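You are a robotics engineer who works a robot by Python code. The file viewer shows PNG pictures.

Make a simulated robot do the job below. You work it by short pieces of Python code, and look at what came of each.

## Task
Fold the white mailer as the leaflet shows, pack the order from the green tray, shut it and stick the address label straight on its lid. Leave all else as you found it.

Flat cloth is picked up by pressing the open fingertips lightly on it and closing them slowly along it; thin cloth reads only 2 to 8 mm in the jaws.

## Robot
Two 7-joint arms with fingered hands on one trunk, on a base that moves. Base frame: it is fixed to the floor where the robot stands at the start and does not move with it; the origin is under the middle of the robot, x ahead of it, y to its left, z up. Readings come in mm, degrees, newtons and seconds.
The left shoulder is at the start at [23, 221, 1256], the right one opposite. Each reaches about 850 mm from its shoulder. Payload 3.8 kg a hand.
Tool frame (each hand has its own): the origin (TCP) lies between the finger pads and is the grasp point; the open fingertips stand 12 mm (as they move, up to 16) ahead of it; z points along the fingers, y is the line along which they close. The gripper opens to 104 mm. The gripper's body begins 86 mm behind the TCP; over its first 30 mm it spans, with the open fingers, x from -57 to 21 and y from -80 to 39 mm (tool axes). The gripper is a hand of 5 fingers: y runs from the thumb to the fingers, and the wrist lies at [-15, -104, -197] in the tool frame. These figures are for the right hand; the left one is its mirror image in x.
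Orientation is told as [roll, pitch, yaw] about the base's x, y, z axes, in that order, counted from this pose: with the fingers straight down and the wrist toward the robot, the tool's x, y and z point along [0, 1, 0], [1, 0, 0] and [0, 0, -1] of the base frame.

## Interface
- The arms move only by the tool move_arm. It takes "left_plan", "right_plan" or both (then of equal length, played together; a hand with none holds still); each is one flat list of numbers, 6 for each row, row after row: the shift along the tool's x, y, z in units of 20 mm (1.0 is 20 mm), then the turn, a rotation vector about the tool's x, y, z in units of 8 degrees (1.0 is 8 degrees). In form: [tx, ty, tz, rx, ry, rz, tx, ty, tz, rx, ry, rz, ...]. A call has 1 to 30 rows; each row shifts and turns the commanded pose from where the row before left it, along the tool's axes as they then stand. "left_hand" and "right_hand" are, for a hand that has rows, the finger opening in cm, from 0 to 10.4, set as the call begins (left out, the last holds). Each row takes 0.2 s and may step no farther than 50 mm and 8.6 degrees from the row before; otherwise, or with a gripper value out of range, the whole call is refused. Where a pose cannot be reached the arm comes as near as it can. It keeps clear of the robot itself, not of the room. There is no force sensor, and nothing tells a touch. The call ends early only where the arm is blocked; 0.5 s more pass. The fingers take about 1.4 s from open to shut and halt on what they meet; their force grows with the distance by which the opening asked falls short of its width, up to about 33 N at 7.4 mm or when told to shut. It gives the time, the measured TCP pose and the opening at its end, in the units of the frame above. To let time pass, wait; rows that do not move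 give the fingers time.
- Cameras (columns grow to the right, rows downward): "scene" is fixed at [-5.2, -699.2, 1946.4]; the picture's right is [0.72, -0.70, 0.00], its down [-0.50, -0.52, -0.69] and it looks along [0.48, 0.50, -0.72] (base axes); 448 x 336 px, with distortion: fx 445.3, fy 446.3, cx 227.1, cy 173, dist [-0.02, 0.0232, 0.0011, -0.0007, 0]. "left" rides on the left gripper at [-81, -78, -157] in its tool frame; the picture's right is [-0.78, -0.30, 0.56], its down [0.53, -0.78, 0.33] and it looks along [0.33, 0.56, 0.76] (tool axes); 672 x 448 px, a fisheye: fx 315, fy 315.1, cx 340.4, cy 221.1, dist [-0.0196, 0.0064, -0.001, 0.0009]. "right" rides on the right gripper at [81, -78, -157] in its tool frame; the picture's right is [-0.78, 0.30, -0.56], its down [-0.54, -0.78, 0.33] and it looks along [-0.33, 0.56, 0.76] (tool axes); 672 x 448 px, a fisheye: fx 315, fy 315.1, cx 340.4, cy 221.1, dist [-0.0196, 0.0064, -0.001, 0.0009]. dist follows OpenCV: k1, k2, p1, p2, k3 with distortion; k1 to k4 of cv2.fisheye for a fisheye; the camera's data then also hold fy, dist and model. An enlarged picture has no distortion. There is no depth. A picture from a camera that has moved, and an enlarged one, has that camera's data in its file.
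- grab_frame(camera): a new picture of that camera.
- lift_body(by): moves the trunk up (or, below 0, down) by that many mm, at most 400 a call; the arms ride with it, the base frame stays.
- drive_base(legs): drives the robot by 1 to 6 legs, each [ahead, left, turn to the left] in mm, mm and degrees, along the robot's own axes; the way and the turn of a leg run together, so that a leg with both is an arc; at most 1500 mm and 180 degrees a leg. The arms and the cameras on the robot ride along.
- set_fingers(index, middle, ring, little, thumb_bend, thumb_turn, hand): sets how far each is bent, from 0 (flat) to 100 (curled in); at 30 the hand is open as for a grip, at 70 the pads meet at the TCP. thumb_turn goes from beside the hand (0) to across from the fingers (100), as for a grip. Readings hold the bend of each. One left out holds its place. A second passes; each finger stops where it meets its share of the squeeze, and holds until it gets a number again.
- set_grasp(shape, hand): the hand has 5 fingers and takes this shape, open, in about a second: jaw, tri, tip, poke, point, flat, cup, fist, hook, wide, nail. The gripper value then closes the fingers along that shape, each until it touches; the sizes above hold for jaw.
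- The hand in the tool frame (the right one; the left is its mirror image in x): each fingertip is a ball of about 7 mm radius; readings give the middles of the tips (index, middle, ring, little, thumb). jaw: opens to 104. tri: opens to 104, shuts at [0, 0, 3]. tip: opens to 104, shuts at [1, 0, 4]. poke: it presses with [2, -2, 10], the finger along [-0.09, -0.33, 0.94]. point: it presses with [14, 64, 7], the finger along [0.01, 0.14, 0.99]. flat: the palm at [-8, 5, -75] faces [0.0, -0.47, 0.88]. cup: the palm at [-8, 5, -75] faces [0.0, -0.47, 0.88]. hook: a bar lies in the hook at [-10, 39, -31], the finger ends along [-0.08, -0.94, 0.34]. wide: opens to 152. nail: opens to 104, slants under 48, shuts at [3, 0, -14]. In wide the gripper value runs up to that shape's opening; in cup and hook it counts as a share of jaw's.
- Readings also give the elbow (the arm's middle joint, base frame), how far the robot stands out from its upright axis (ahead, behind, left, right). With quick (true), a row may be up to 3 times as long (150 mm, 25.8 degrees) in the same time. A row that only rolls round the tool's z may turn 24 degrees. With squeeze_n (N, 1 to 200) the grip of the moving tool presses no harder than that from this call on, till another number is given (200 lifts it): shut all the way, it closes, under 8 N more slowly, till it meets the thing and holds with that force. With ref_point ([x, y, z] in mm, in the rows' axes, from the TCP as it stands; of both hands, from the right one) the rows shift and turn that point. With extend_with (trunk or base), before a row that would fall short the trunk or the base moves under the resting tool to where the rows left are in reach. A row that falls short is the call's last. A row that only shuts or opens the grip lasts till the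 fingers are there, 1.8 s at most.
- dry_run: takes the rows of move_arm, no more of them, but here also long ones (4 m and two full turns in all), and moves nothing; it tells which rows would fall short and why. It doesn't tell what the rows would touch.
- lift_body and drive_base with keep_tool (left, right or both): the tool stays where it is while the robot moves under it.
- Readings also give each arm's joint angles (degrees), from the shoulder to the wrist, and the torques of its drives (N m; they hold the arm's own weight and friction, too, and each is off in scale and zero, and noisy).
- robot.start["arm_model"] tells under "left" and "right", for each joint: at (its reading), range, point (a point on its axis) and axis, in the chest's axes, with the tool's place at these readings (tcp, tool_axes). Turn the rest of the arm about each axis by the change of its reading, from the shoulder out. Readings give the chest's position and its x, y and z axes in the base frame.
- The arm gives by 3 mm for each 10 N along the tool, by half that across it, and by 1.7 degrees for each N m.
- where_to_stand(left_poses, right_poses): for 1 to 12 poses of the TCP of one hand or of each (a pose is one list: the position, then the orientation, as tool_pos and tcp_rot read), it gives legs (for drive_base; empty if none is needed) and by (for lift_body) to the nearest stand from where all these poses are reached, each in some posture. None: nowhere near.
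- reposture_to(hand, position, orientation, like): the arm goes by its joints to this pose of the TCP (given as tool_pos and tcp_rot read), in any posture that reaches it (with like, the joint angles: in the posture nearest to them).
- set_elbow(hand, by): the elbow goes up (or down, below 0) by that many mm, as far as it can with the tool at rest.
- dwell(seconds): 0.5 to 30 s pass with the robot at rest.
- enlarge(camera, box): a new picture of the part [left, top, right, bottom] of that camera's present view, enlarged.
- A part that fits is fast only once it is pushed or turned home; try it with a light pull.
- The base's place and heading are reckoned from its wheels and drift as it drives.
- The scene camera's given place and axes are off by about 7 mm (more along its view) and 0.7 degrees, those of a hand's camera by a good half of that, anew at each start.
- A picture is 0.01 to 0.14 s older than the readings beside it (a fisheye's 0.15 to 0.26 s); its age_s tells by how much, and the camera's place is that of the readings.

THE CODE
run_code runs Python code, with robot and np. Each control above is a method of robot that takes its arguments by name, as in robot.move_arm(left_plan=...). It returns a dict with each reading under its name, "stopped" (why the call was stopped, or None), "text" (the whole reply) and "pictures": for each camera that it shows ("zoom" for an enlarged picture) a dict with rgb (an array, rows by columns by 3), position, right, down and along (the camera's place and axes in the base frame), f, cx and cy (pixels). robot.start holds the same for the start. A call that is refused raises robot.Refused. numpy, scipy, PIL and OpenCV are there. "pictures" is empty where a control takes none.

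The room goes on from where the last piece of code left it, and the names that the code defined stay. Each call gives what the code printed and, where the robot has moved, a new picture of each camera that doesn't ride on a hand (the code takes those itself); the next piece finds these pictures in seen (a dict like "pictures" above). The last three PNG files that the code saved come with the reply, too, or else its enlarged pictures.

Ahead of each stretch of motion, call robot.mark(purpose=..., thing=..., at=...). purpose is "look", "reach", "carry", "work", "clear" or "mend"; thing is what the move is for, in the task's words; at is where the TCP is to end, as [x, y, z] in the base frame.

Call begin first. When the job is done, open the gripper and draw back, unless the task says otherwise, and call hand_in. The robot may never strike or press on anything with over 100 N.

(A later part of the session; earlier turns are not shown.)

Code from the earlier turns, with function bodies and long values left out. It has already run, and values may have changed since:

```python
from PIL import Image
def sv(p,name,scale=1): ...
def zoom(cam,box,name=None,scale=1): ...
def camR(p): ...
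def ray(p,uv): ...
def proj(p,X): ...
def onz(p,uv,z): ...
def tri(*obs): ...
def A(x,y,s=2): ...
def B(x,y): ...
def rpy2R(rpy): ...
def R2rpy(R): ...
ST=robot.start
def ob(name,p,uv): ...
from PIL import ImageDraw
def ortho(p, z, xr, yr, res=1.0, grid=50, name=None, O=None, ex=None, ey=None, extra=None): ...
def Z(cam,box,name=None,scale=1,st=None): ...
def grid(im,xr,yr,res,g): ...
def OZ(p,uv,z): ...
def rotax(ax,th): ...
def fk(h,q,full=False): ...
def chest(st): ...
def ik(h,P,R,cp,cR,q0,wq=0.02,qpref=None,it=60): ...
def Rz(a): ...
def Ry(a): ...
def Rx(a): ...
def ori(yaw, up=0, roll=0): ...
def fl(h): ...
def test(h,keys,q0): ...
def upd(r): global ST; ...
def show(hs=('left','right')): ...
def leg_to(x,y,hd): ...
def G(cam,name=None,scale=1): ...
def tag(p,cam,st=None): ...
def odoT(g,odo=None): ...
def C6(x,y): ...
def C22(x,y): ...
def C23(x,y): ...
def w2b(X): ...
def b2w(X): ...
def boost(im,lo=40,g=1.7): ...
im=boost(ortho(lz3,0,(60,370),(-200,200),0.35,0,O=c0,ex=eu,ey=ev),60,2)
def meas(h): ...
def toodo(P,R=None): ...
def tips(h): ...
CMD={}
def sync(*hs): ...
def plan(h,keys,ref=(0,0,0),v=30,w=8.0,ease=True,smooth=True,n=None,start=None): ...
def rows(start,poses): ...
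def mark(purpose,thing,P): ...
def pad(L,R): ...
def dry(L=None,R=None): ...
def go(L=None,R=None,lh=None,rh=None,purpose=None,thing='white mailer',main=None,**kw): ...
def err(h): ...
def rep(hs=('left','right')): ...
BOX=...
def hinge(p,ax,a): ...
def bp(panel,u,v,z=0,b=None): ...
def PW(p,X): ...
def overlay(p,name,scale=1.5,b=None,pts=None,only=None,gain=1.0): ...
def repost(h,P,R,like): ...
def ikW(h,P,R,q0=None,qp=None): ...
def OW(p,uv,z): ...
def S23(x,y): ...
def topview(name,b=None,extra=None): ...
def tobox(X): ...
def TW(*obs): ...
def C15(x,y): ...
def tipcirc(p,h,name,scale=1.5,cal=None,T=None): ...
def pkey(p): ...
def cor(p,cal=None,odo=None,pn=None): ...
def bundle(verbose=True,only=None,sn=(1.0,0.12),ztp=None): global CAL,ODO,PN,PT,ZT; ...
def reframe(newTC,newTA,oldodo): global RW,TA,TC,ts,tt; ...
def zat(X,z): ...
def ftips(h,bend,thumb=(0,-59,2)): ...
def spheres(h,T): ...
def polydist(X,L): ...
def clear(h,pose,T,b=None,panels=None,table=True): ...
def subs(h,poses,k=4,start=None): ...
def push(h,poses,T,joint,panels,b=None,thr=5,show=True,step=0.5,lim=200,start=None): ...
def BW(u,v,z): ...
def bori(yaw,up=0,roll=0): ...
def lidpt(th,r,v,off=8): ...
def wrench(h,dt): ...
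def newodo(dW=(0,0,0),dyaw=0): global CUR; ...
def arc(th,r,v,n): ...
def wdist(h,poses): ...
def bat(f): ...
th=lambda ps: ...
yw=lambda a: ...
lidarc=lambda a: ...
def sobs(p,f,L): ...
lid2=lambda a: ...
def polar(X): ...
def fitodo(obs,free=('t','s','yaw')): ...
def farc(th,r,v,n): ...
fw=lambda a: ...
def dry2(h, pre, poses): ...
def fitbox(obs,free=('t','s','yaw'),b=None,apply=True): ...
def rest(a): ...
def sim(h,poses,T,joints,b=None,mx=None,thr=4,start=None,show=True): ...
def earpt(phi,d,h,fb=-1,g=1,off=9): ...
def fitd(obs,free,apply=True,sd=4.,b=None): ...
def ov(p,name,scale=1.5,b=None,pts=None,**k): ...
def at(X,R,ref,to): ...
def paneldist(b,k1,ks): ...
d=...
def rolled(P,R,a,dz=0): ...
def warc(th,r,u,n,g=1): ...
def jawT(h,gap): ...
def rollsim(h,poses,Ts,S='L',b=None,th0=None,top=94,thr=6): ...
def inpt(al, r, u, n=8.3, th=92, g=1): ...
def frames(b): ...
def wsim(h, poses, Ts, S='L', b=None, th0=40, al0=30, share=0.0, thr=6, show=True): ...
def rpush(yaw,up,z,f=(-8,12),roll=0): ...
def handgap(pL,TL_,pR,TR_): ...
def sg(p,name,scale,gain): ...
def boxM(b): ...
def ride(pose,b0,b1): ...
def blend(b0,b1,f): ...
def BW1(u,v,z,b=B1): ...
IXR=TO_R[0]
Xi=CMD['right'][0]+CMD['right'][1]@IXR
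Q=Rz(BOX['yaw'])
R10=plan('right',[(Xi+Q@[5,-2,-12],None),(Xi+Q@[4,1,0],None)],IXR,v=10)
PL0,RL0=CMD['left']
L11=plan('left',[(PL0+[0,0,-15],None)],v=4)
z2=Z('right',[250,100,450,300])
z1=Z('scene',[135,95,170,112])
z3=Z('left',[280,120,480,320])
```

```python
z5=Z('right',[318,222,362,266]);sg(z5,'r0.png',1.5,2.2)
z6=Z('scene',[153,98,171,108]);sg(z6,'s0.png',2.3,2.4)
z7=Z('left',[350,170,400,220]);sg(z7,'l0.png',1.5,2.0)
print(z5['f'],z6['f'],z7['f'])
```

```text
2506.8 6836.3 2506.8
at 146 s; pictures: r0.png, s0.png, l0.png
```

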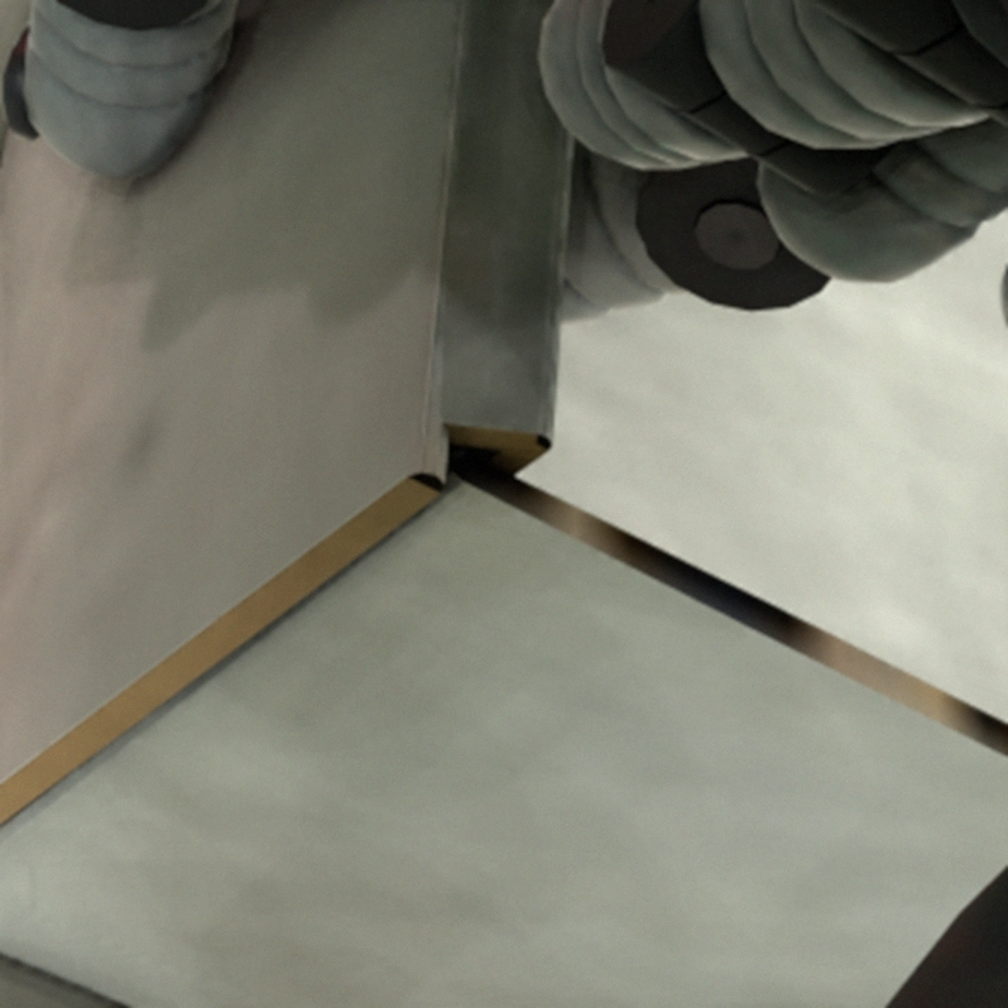

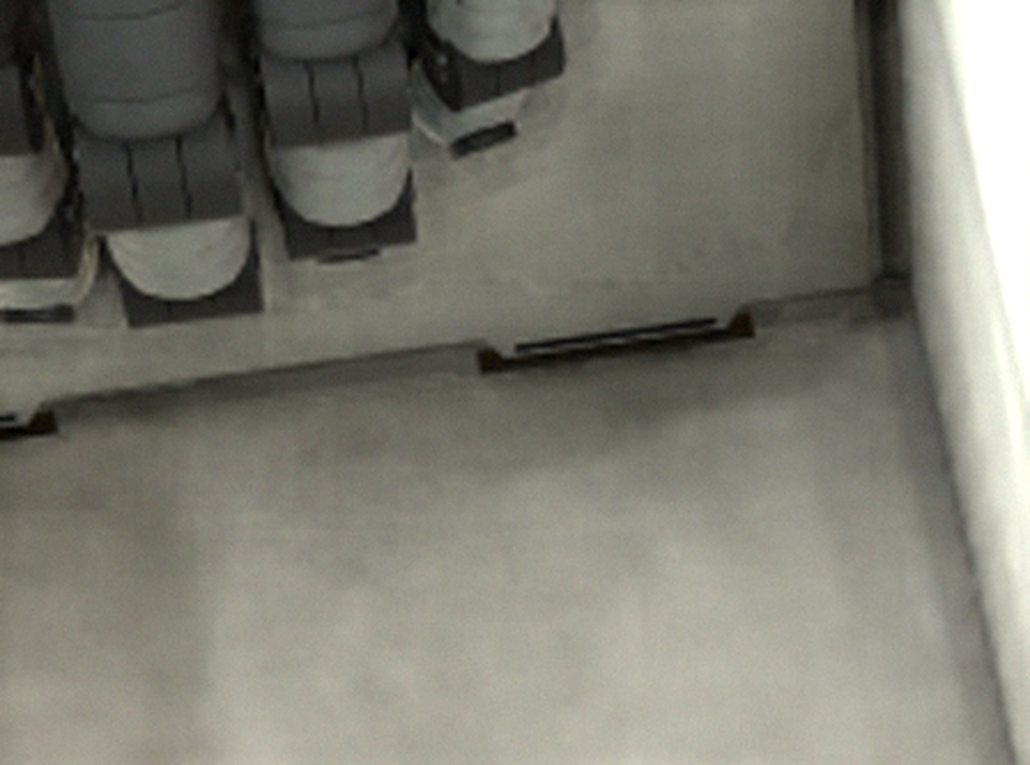

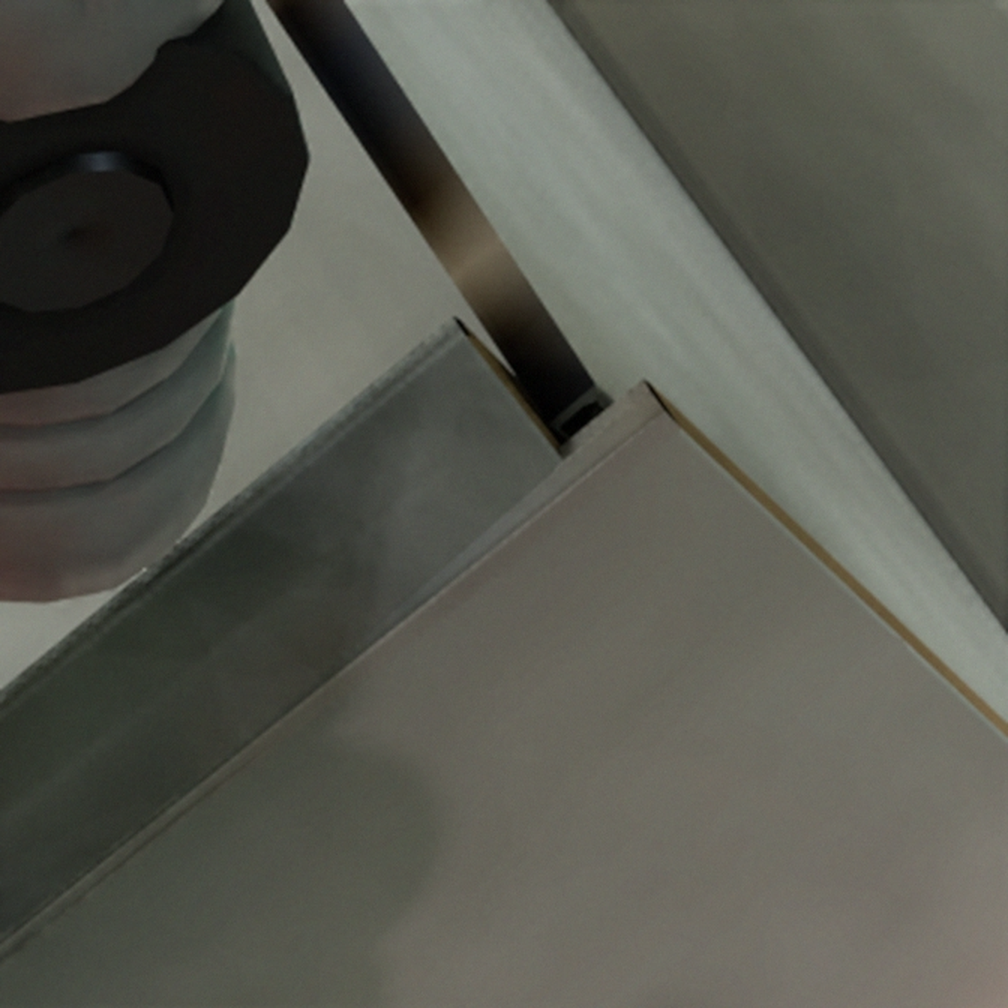

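```python
Xo,e=TW((z7,C15(655,400)),(z5,C15(428,480)));print(Xo,e)
yw=-14.0;Qy=Rz(yw)
def onu(p,uv,du):
    c=cor(p);o=b2w(c['position']);X=OW(p,uv,0);d=X-o;n=Qy[:,0];tt=((Xo+n*du)-o)@n/(d@n);return np.round((o+d*tt-Xo)@Qy,2)
for nm,uv,du in (('outer top out',(413,478),0),('outer top in',(441,490),0),('outer low out',(0,778),0),('outer low in',(0,828),0),('spine top a',(449,425),4.4),('spine top b',(539,433),4.4),('spine under a',(452,444),4.4),('corner',(551,444),4.4),('inner face',(516,476),4.4),('front top',(455,479),0.3),('front top2',(1008,757),0.3)):
    print(nm,onu(z5,C15(*uv),du))
```

```text
[31.2 -6.  71.4] [1.0, 1.0]
outer top out [[-0.   0.1  0.3]]
outer top in [[-0.  -1.9  0.5]]
outer low out [[ -0.    1.3 -47.3]]
outer low in [[ -0.   -2.1 -53. ]]
spine top a [[ 4.4 -1.5  1.4]]
spine top b [[ 4.4 -6.2  4.6]]
spine under a [[ 4.4 -2.8 -0. ]]
corner [[ 4.4 -7.4  4.2]]
inner face [[ 4.4 -7.8  0.1]]
front top [[ 0.3 -2.1  1.7]]
front top2 [[  0.3 -48.3   2.3]]
at 146 s; pictures: none, as the robot has not moved
```

```python
Xc,e=TW((z7,C15(461,326)),(z5,C15(545,440)));print('ridge',(Xc-Xo)@Qy,e)
Xt,e=TW((z3,C15(283,362)),(z2,C15(505,552)));print('tip',(Xt-Xo)@Qy,e,(tips('right')[0]-Xo)@Qy)
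# ridge direction from the left camera: points along the ridge at the same height
Xr=OW(z3,C15(60,612),Xc[2]);Xc2=OW(z3,C15(438,322),Xc[2]);d=Xr-Xc2;print('yaw',np.degrees(np.arctan2(d[1],d[0])))
Xr=OW(z2,C15(489,370),Xc[2]);Xc2=OW(z2,C15(467,700),Xc[2]);d=Xr-Xc2;print('yaw',np.degrees(np.arctan2(d[1],d[0])))
im=Image.fromarray(np.clip(z3['rgb']*1.6,0,255).astype('uint8')).resize((1008,1008));d=ImageDraw.Draw(im)
def ball(d,p,X,r=7.3,s=1.5):
    c=(PW(p,X)[0]+.5)*s-.5;rr=r*cor(p)['f']/np.linalg.norm(b2w(cor(p)['position'])-X)*s;d.ellipse([c[0]-rr,c[1]-rr,c[0]+rr,c[1]+rr],outline=(0,255,255))
ball(d,z3,Xt);im.save('l0.png')
im=Image.fromarray(np.clip(z2['rgb']*1.6,0,255).astype('uint8')).resize((1008,1008));d=ImageDraw.Draw(im);ball(d,z2,Xt);im.save('r0.png')
```

```text
ridge [ 4.2 -6.   3.6] [1.1, 1.1]
tip [13.6  5.3 26.8] [1.5, 1.5] [14.4  7.2 25.7]
Traceback (most recent call last):
  File "code135", line 4, in <module>
    Xr=OW(z3,C15(60,612),Xc[2]);Xc2=OW(z3,C15(438,322),Xc[2]);d=Xr-Xc2;print('yaw',np.degrees(np.arctan2(d[1],d[0])))
                                                                                                         ~^^^
IndexError: index 1 is out of bounds for axis 0 with size 1
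at 146 s; pictures: none, as the robot has not moved
```

```python
for p,a,b_ in ((z3,(60,612),(438,322)),(z2,(489,370),(467,700))):
    d=(OW(p,C15(*a),Xc[2])-OW(p,C15(*b_),Xc[2]))[0];print('yaw',np.degrees(np.arctan2(d[1],d[0])))
def ball(d,p,X,r=7.3,s=1.5):
    c=(np.ravel(PW(p,X))+.5)*s-.5;rr=r*cor(p)['f']/np.linalg.norm(b2w(cor(p)['position'])-X)*s;d.ellipse([c[0]-rr,c[1]-rr,c[0]+rr,c[1]+rr],outline=(0,255,255))
for p,n in ((z3,'l0.png'),(z2,'r0.png')):
    im=Image.fromarray(np.clip(p['rgb']*1.6,0,255).astype('uint8')).resize((1008,1008));d=ImageDraw.Draw(im);ball(d,p,Xt);ball(d,p,Xc,1);im.save(n)
```

```text
yaw -16.318956126070564
yaw -13.35817618733995
at 146 s; pictures: l0.png, r0.png
```

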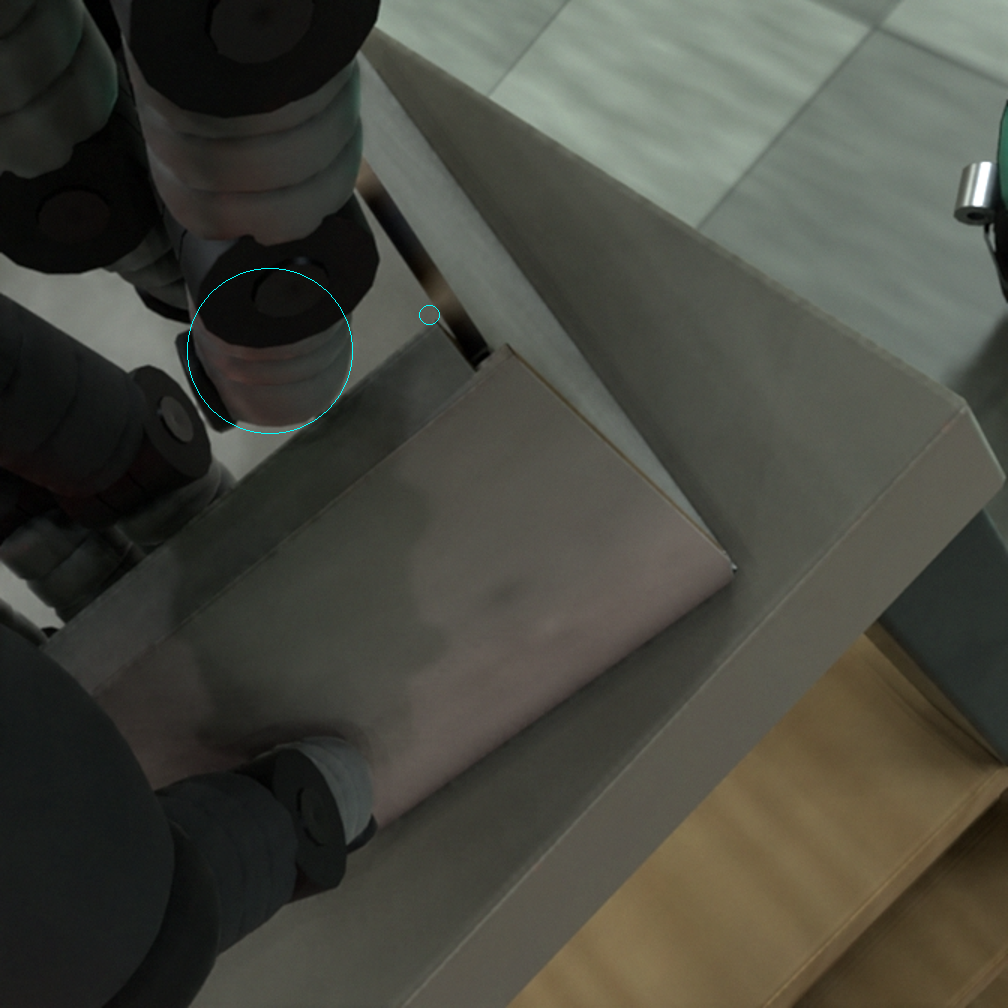

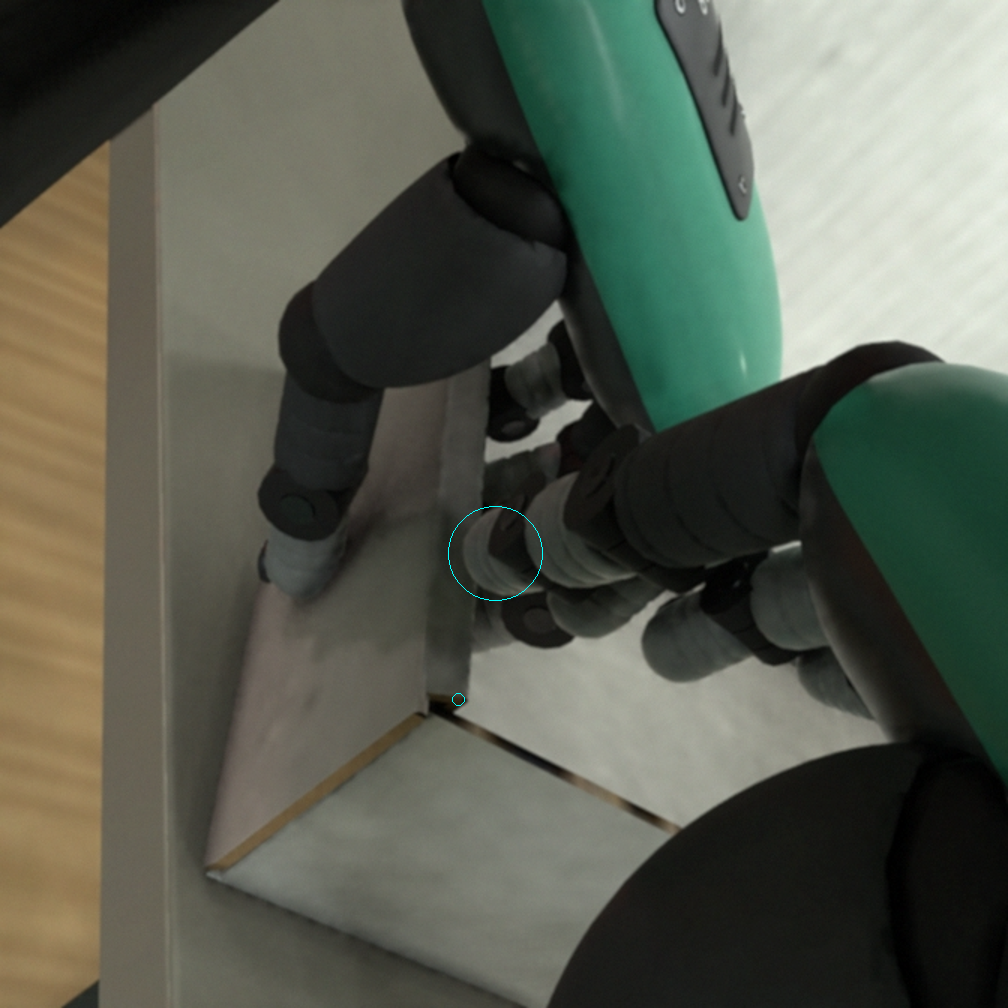

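```python
Xi=CMD['right'][0]+CMD['right'][1]@IXR
R10=plan('right',[(Xi+Qy@[1,-9.3,-8],None),(Xi+Qy@[1,-9.3,-17],None)],IXR,v=7)
r=go(R=R10,purpose='reach',thing='left side wall of the white mailer')
rep(['right'])
z2=Z('right',[290,170,390,270]);sg(z2,'r0.png',1.5,1.8)
z3=Z('left',[310,160,410,260]);sg(z3,'l0.png',1.5,1.8)
```

```text
t 148.3 stopped None chest [207.5, 616.1, 1257.3]
right W [-8.1  1.9 72.4] [  0.1 -11.9 -21.4] err [-1.3 -1.9 -1.4] [0.1 0.1 0.2] gap 103.0 bend [31.0, 29.0, 30.0, 30.0, 30.0, 97.0]
   q [64.4, -3.8, -92.5, 86.8, 16.0, -106.2, 107.6] tq [13.96, -4.05, 5.64, 3.18, -0.89, -0.41, 0.05]
   tipsW [[46.8, -13.2, 80.8], [43.8, -29.8, 80.7], [36.8, -45.1, 85.4], [24.8, -57.2, 102.4], [-61.3, 22.8, 58.2]]
at 148 s; pictures: scene, r0.png, l0.png
```

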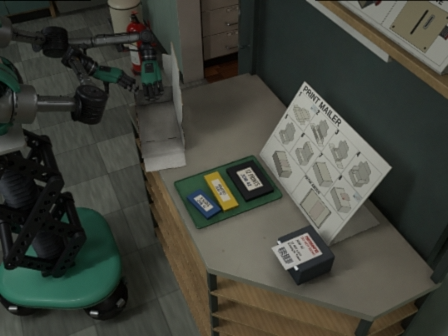

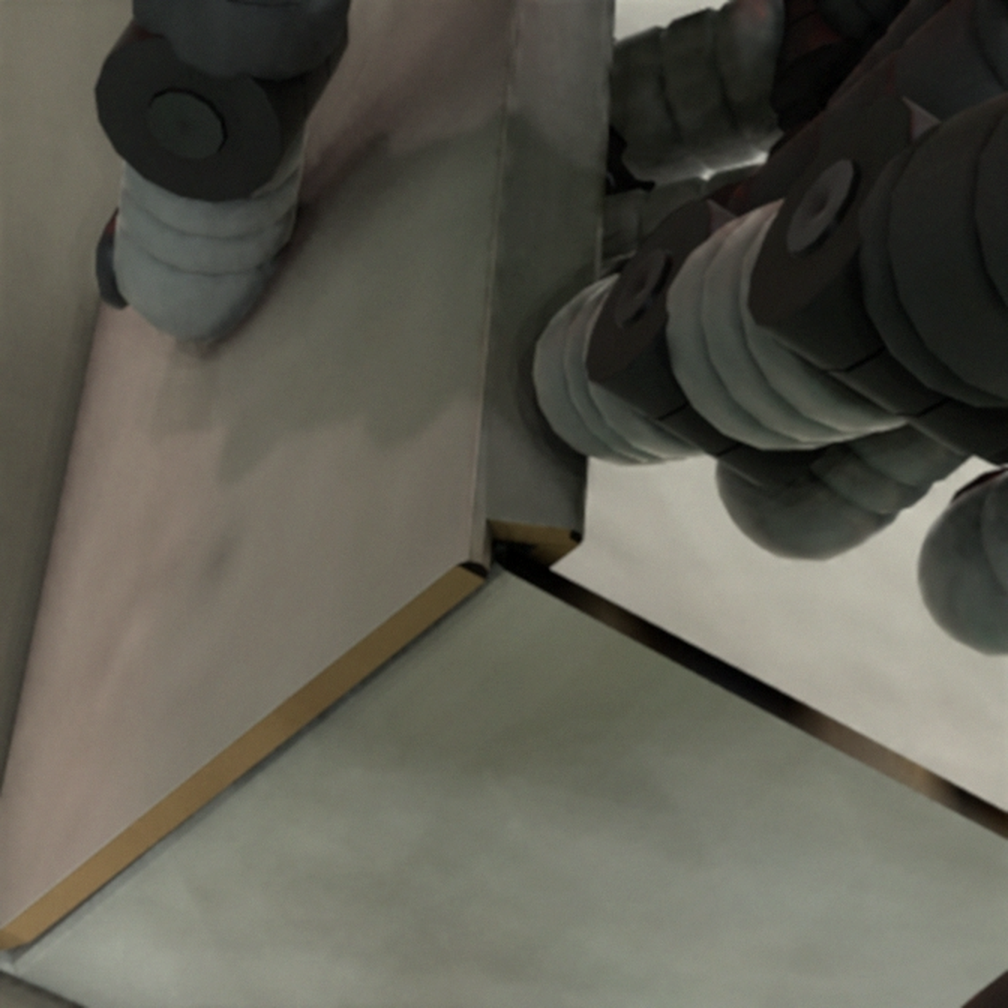

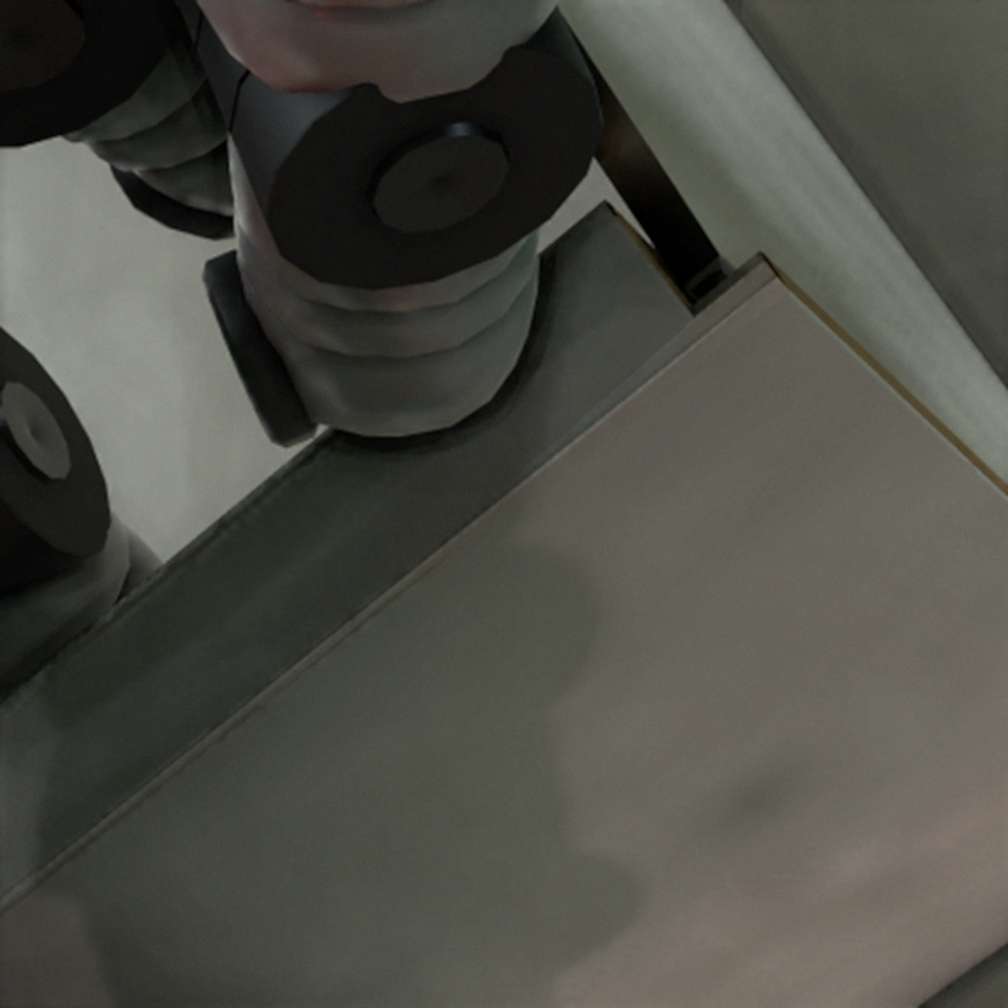

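```python
Xc,e=TW((z3,C15(610,208)),(z2,C15(576,535)));Xt,e2=TW((z3,C15(408,316)),(z2,C15(615,378)));d=(Xt-Xc)@Qy;print(d,e,e2)
dv=float(np.clip(2.3-d[1],-2,2))
Xi=CMD['right'][0]+CMD['right'][1]@IXR
R10=plan('right',[(Xi+Qy@[-1,dv,-3],None),(Xi+Qy@[-3,dv,-17],None)],IXR,v=4)
r=go(R=R10,purpose='work',thing='left side wall of the white mailer')
rep()
z2=Z('right',[290,170,390,270]);sg(z2,'r0.png',1.5,1.8)
z3=Z('left',[310,160,410,260]);sg(z3,'l0.png',1.5,1.8)
z1=Z('scene',[135,95,170,112]);sg(z1,'s0.png',2.3,2.2)
```

```text
[9.4 2.2 6.1] [1.6, 1.6] [1.9, 1.9]
t 150.0 stopped None chest [206.6, 615.6, 1258.8]
left W [ 90.1 -21.   33.2] [   0.5   -0.3 -108.8] err [-0.6 -1.4 11.4] [-0.4 -0.4 -0.2] gap 8.8 bend [68.0, 69.0, 70.0, 70.0, 67.0, 100.0]
   q [54.3, 14.5, -39.8, 50.9, 75.9, -90.6, -90.1] tq [6.54, -0.11, -0.53, 0.31, -0.83, 0.22, -0.05]
   tipsW [[81.0, -29.3, 29.8], [97.6, -34.0, 30.1], [112.5, -38.3, 34.5], [126.7, -42.9, 47.0], [90.3, -14.8, 32.6]]
right W [-10.8   7.9  64. ] [  0.6 -13.7 -21.3] err [-1.1  3.3  7.2] [-0.1 -1.8  0.4] gap 104.1 bend [27.0, 29.0, 30.0, 30.0, 30.0, 97.0]
   q [63.3, -4.8, -94.1, 85.2, 13.8, -105.4, 108.8] tq [8.47, -0.49, 1.75, 0.75, 1.26, -0.06, -0.1]
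   tipsW [[46.9, -8.7, 77.3], [40.8, -23.5, 74.1], [33.8, -38.8, 78.6], [21.3, -50.9, 95.3], [-63.6, 28.6, 48.0]]
at 150 s; pictures: scene, r0.png, l0.png, s0.png
```

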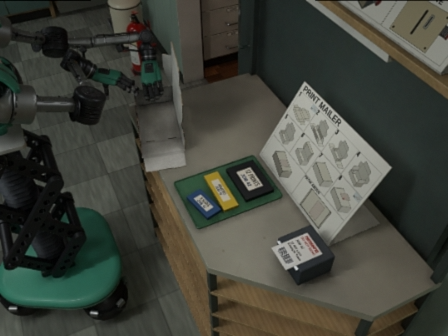

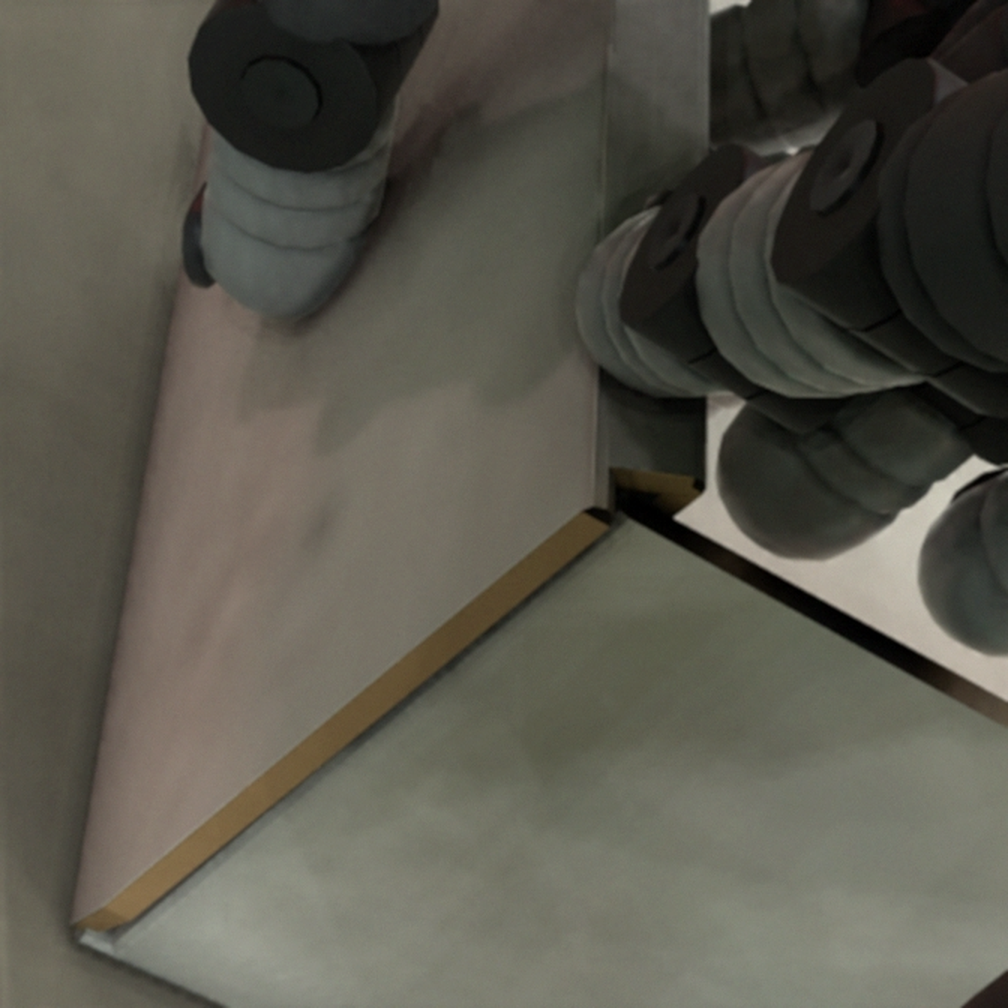

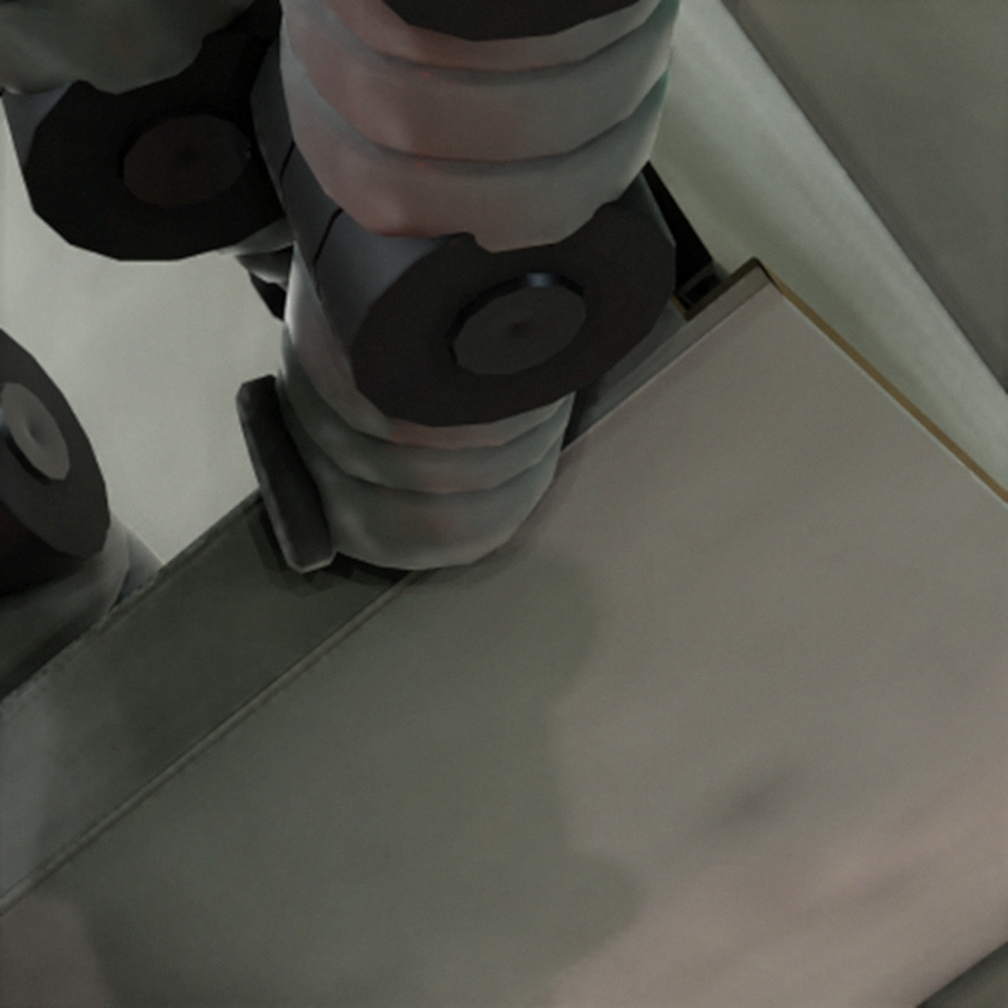

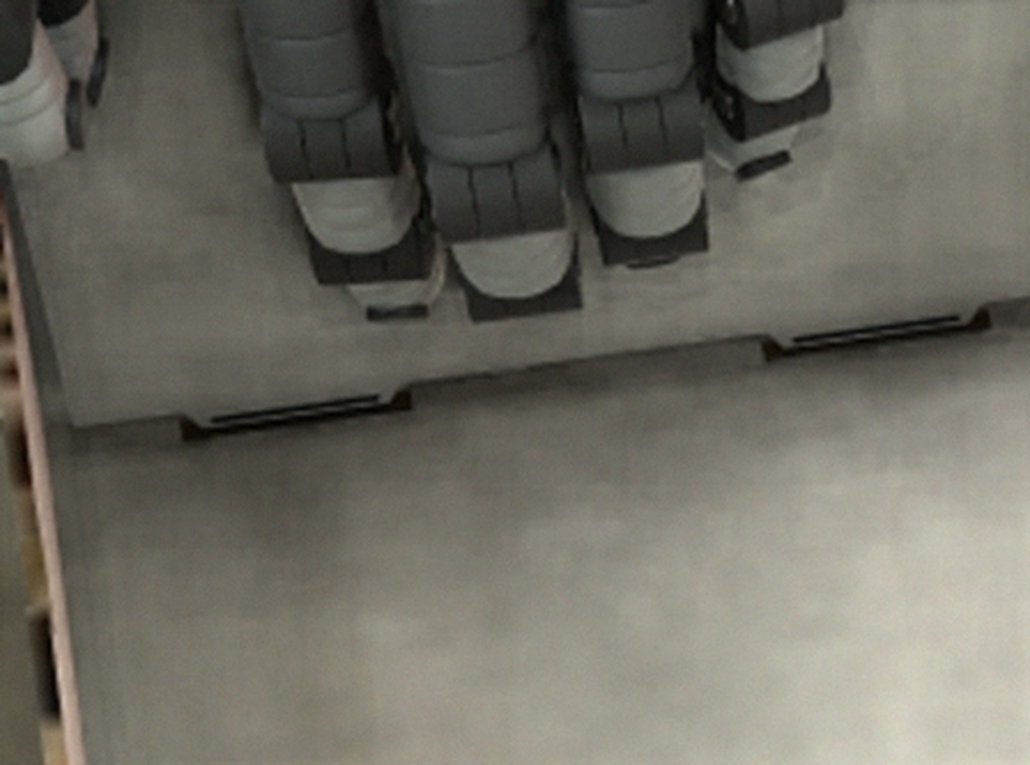

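```python
Xi=CMD['right'][0]+CMD['right'][1]@IXR
R10=plan('right',[(Xi+Qy@[0,-4,0],None)],IXR,n=5,ease=False)
r=go(L=[CMD['left']],R=R10,lh=0,purpose='work',thing='left side wall of the white mailer',main='left',squeeze_n=9)
rep();print(ST['left_fingertips'])
z2=Z('right',[290,170,390,270]);sg(z2,'r0.png',1.5,1.8)
z3=Z('left',[310,160,410,260]);sg(z3,'l0.png',1.5,1.8)
z1=Z('scene',[135,95,170,112]);sg(z1,'s0.png',2.3,2.2)
```

```text
t 151.5 stopped None chest [206.7, 614.6, 1258.4]
left W [ 89.9 -21.   29. ] [   0.3   -0.3 -108.7] err [-0.9 -1.4  7.2] [-0.4 -0.2 -0.1] gap 11.1 bend [67.0, 68.0, 69.0, 70.0, 66.0, 100.0]
   q [54.0, 14.5, -39.9, 50.8, 75.7, -90.3, -90.2] tq [10.86, 0.14, 1.57, 1.41, -0.33, 0.37, -0.09]
   tipsW [[80.2, -29.4, 24.4], [96.5, -35.1, 26.1], [112.0, -37.9, 29.3], [126.5, -42.9, 42.7], [91.8, -12.1, 26.7]]
right W [-8.7  3.9 64.9] [  0.8 -13.9 -21.2] err [1.9 3.2 8.1] [ 0.  -2.1  0.5] gap 104.1 bend [29.0, 29.0, 30.0, 30.0, 30.0, 97.0]
   q [63.5, -4.1, -94.1, 86.1, 13.5, -105.4, 108.8] tq [6.71, 0.39, 0.9, 0.55, 2.13, -0.4, -0.19]
   tipsW [[47.6, -10.9, 76.0], [43.0, -27.4, 75.2], [35.9, -42.8, 79.6], [23.4, -54.9, 96.2], [-61.5, 24.4, 48.7]]
[[-6.5, 11.1, 4.6], [10.8, 11.3, 3.0], [26.4, 9.0, -0.1], [41.8, 9.1, -13.4], [-1.0, -9.0, 2.3]]
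at 151 s; pictures: scene, r0.png, l0.png, s0.png
```

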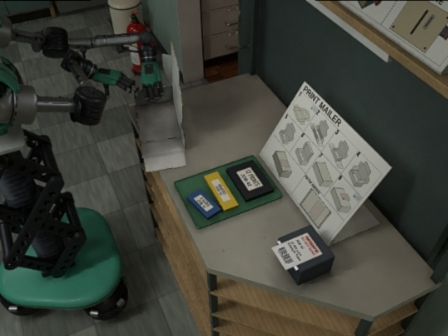

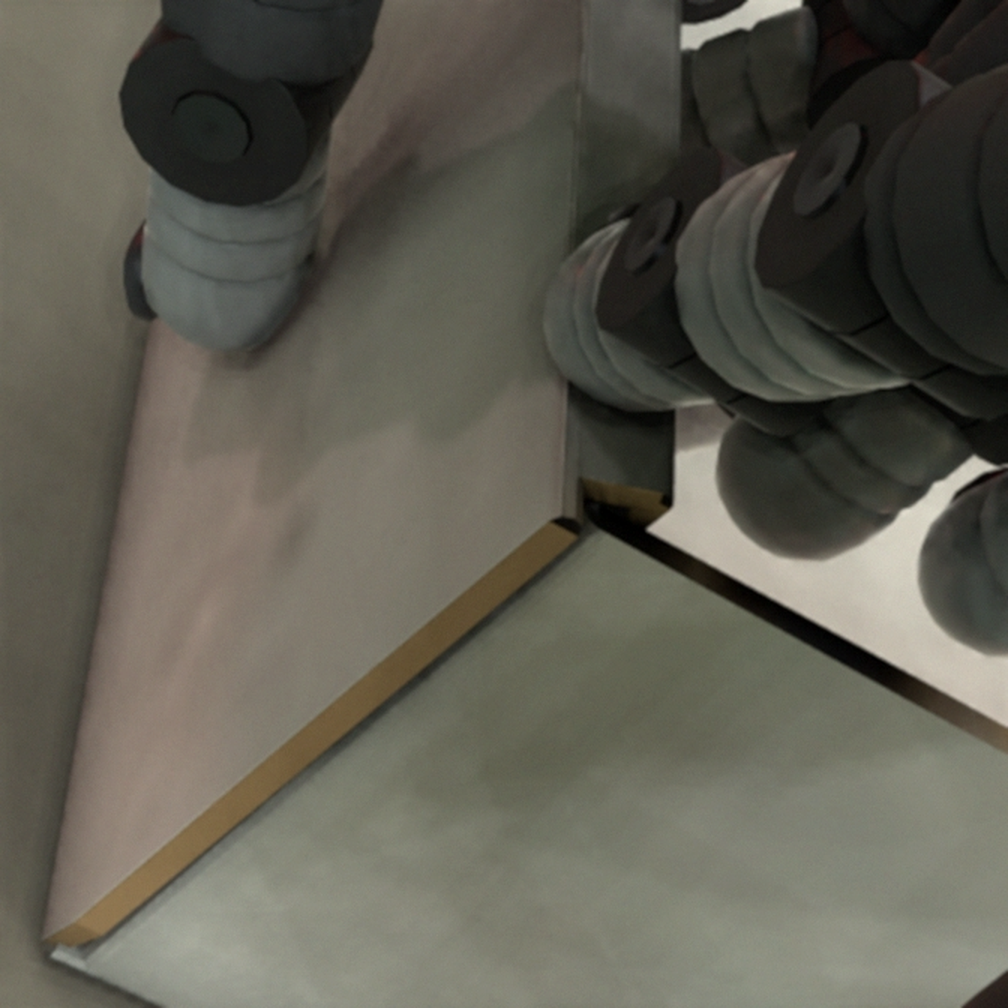

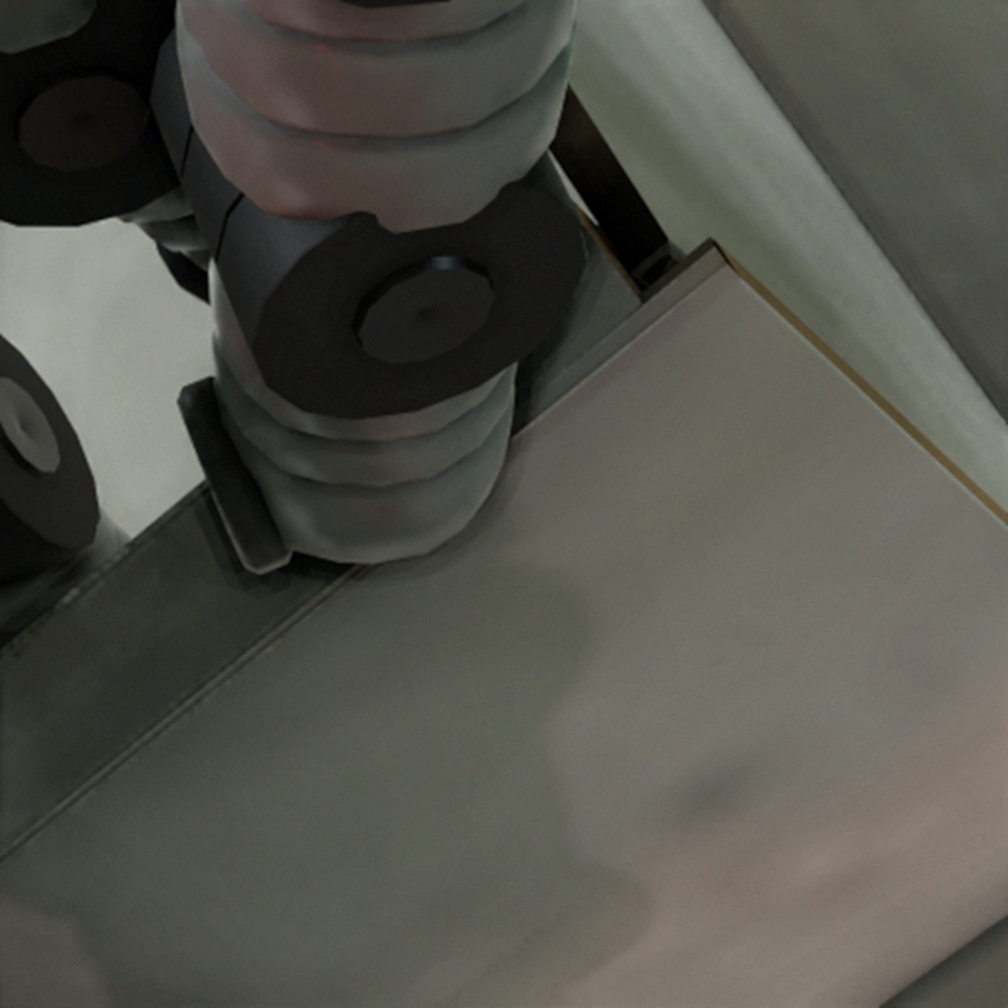

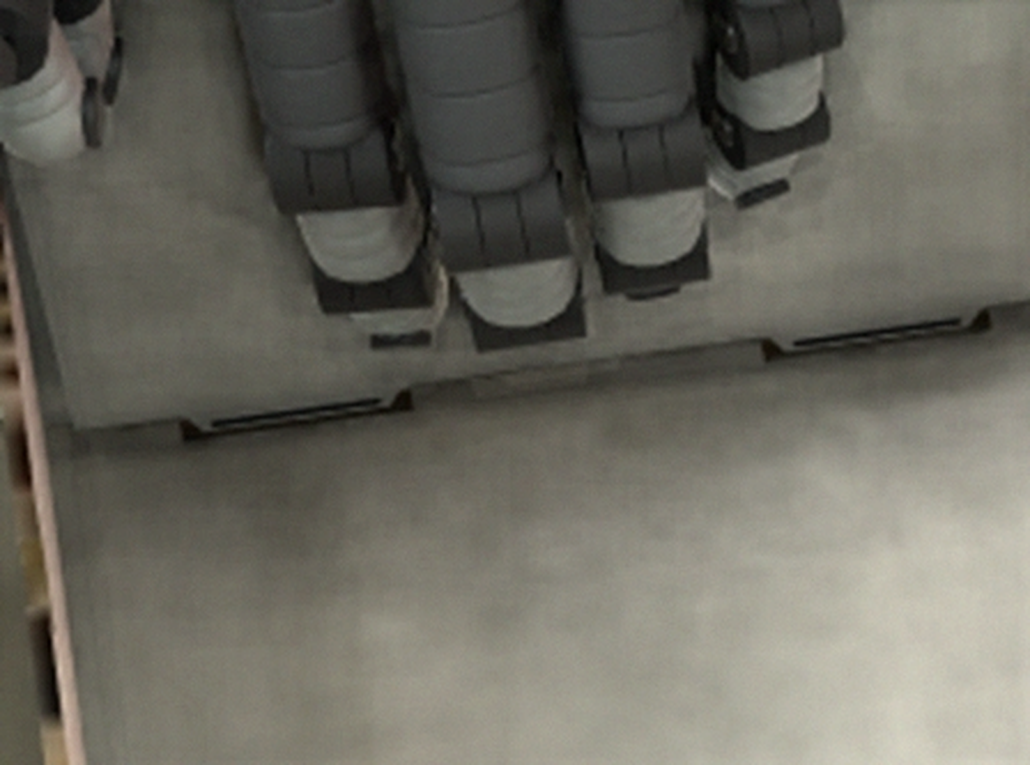

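```python
Xi=CMD['right'][0]+CMD['right'][1]@IXR
R10=plan('right',[(Xi+Qy@[1,3.5,12],None),(Xi+Qy@[2,3.5,22],None),(Xi+Qy@[2,2.5,18],None)],IXR,v=8,ease=False)
r=go(R=R10,purpose='mend',thing='left side wall of the white mailer')
rep(['right'])
z2=Z('right',[290,170,390,270]);sg(z2,'r0.png',1.5,1.8)
z3=Z('left',[310,160,410,260]);sg(z3,'l0.png',1.5,1.8)
z1=Z('scene',[135,95,170,112]);sg(z1,'s0.png',2.3,2.2)
```

```text
t 152.8 stopped None chest [207.4, 615.0, 1258.4]
right W [-7.9  1.1 72.4] [ -0.  -12.  -21.5] err [ 0.2 -1.6 -2.4] [0.  0.  0.1] gap 101.0 bend [35.0, 29.0, 30.0, 30.0, 30.0, 97.0]
   q [64.5, -3.8, -92.8, 86.9, 16.1, -106.2, 107.8] tq [13.07, -3.23, 4.98, 2.38, -0.75, -0.61, 0.09]
   tipsW [[42.5, -12.8, 79.9], [43.8, -30.6, 80.8], [36.9, -45.9, 85.5], [24.8, -58.0, 102.6], [-61.1, 22.1, 58.1]]
at 153 s; pictures: scene, r0.png, l0.png, s0.png
```

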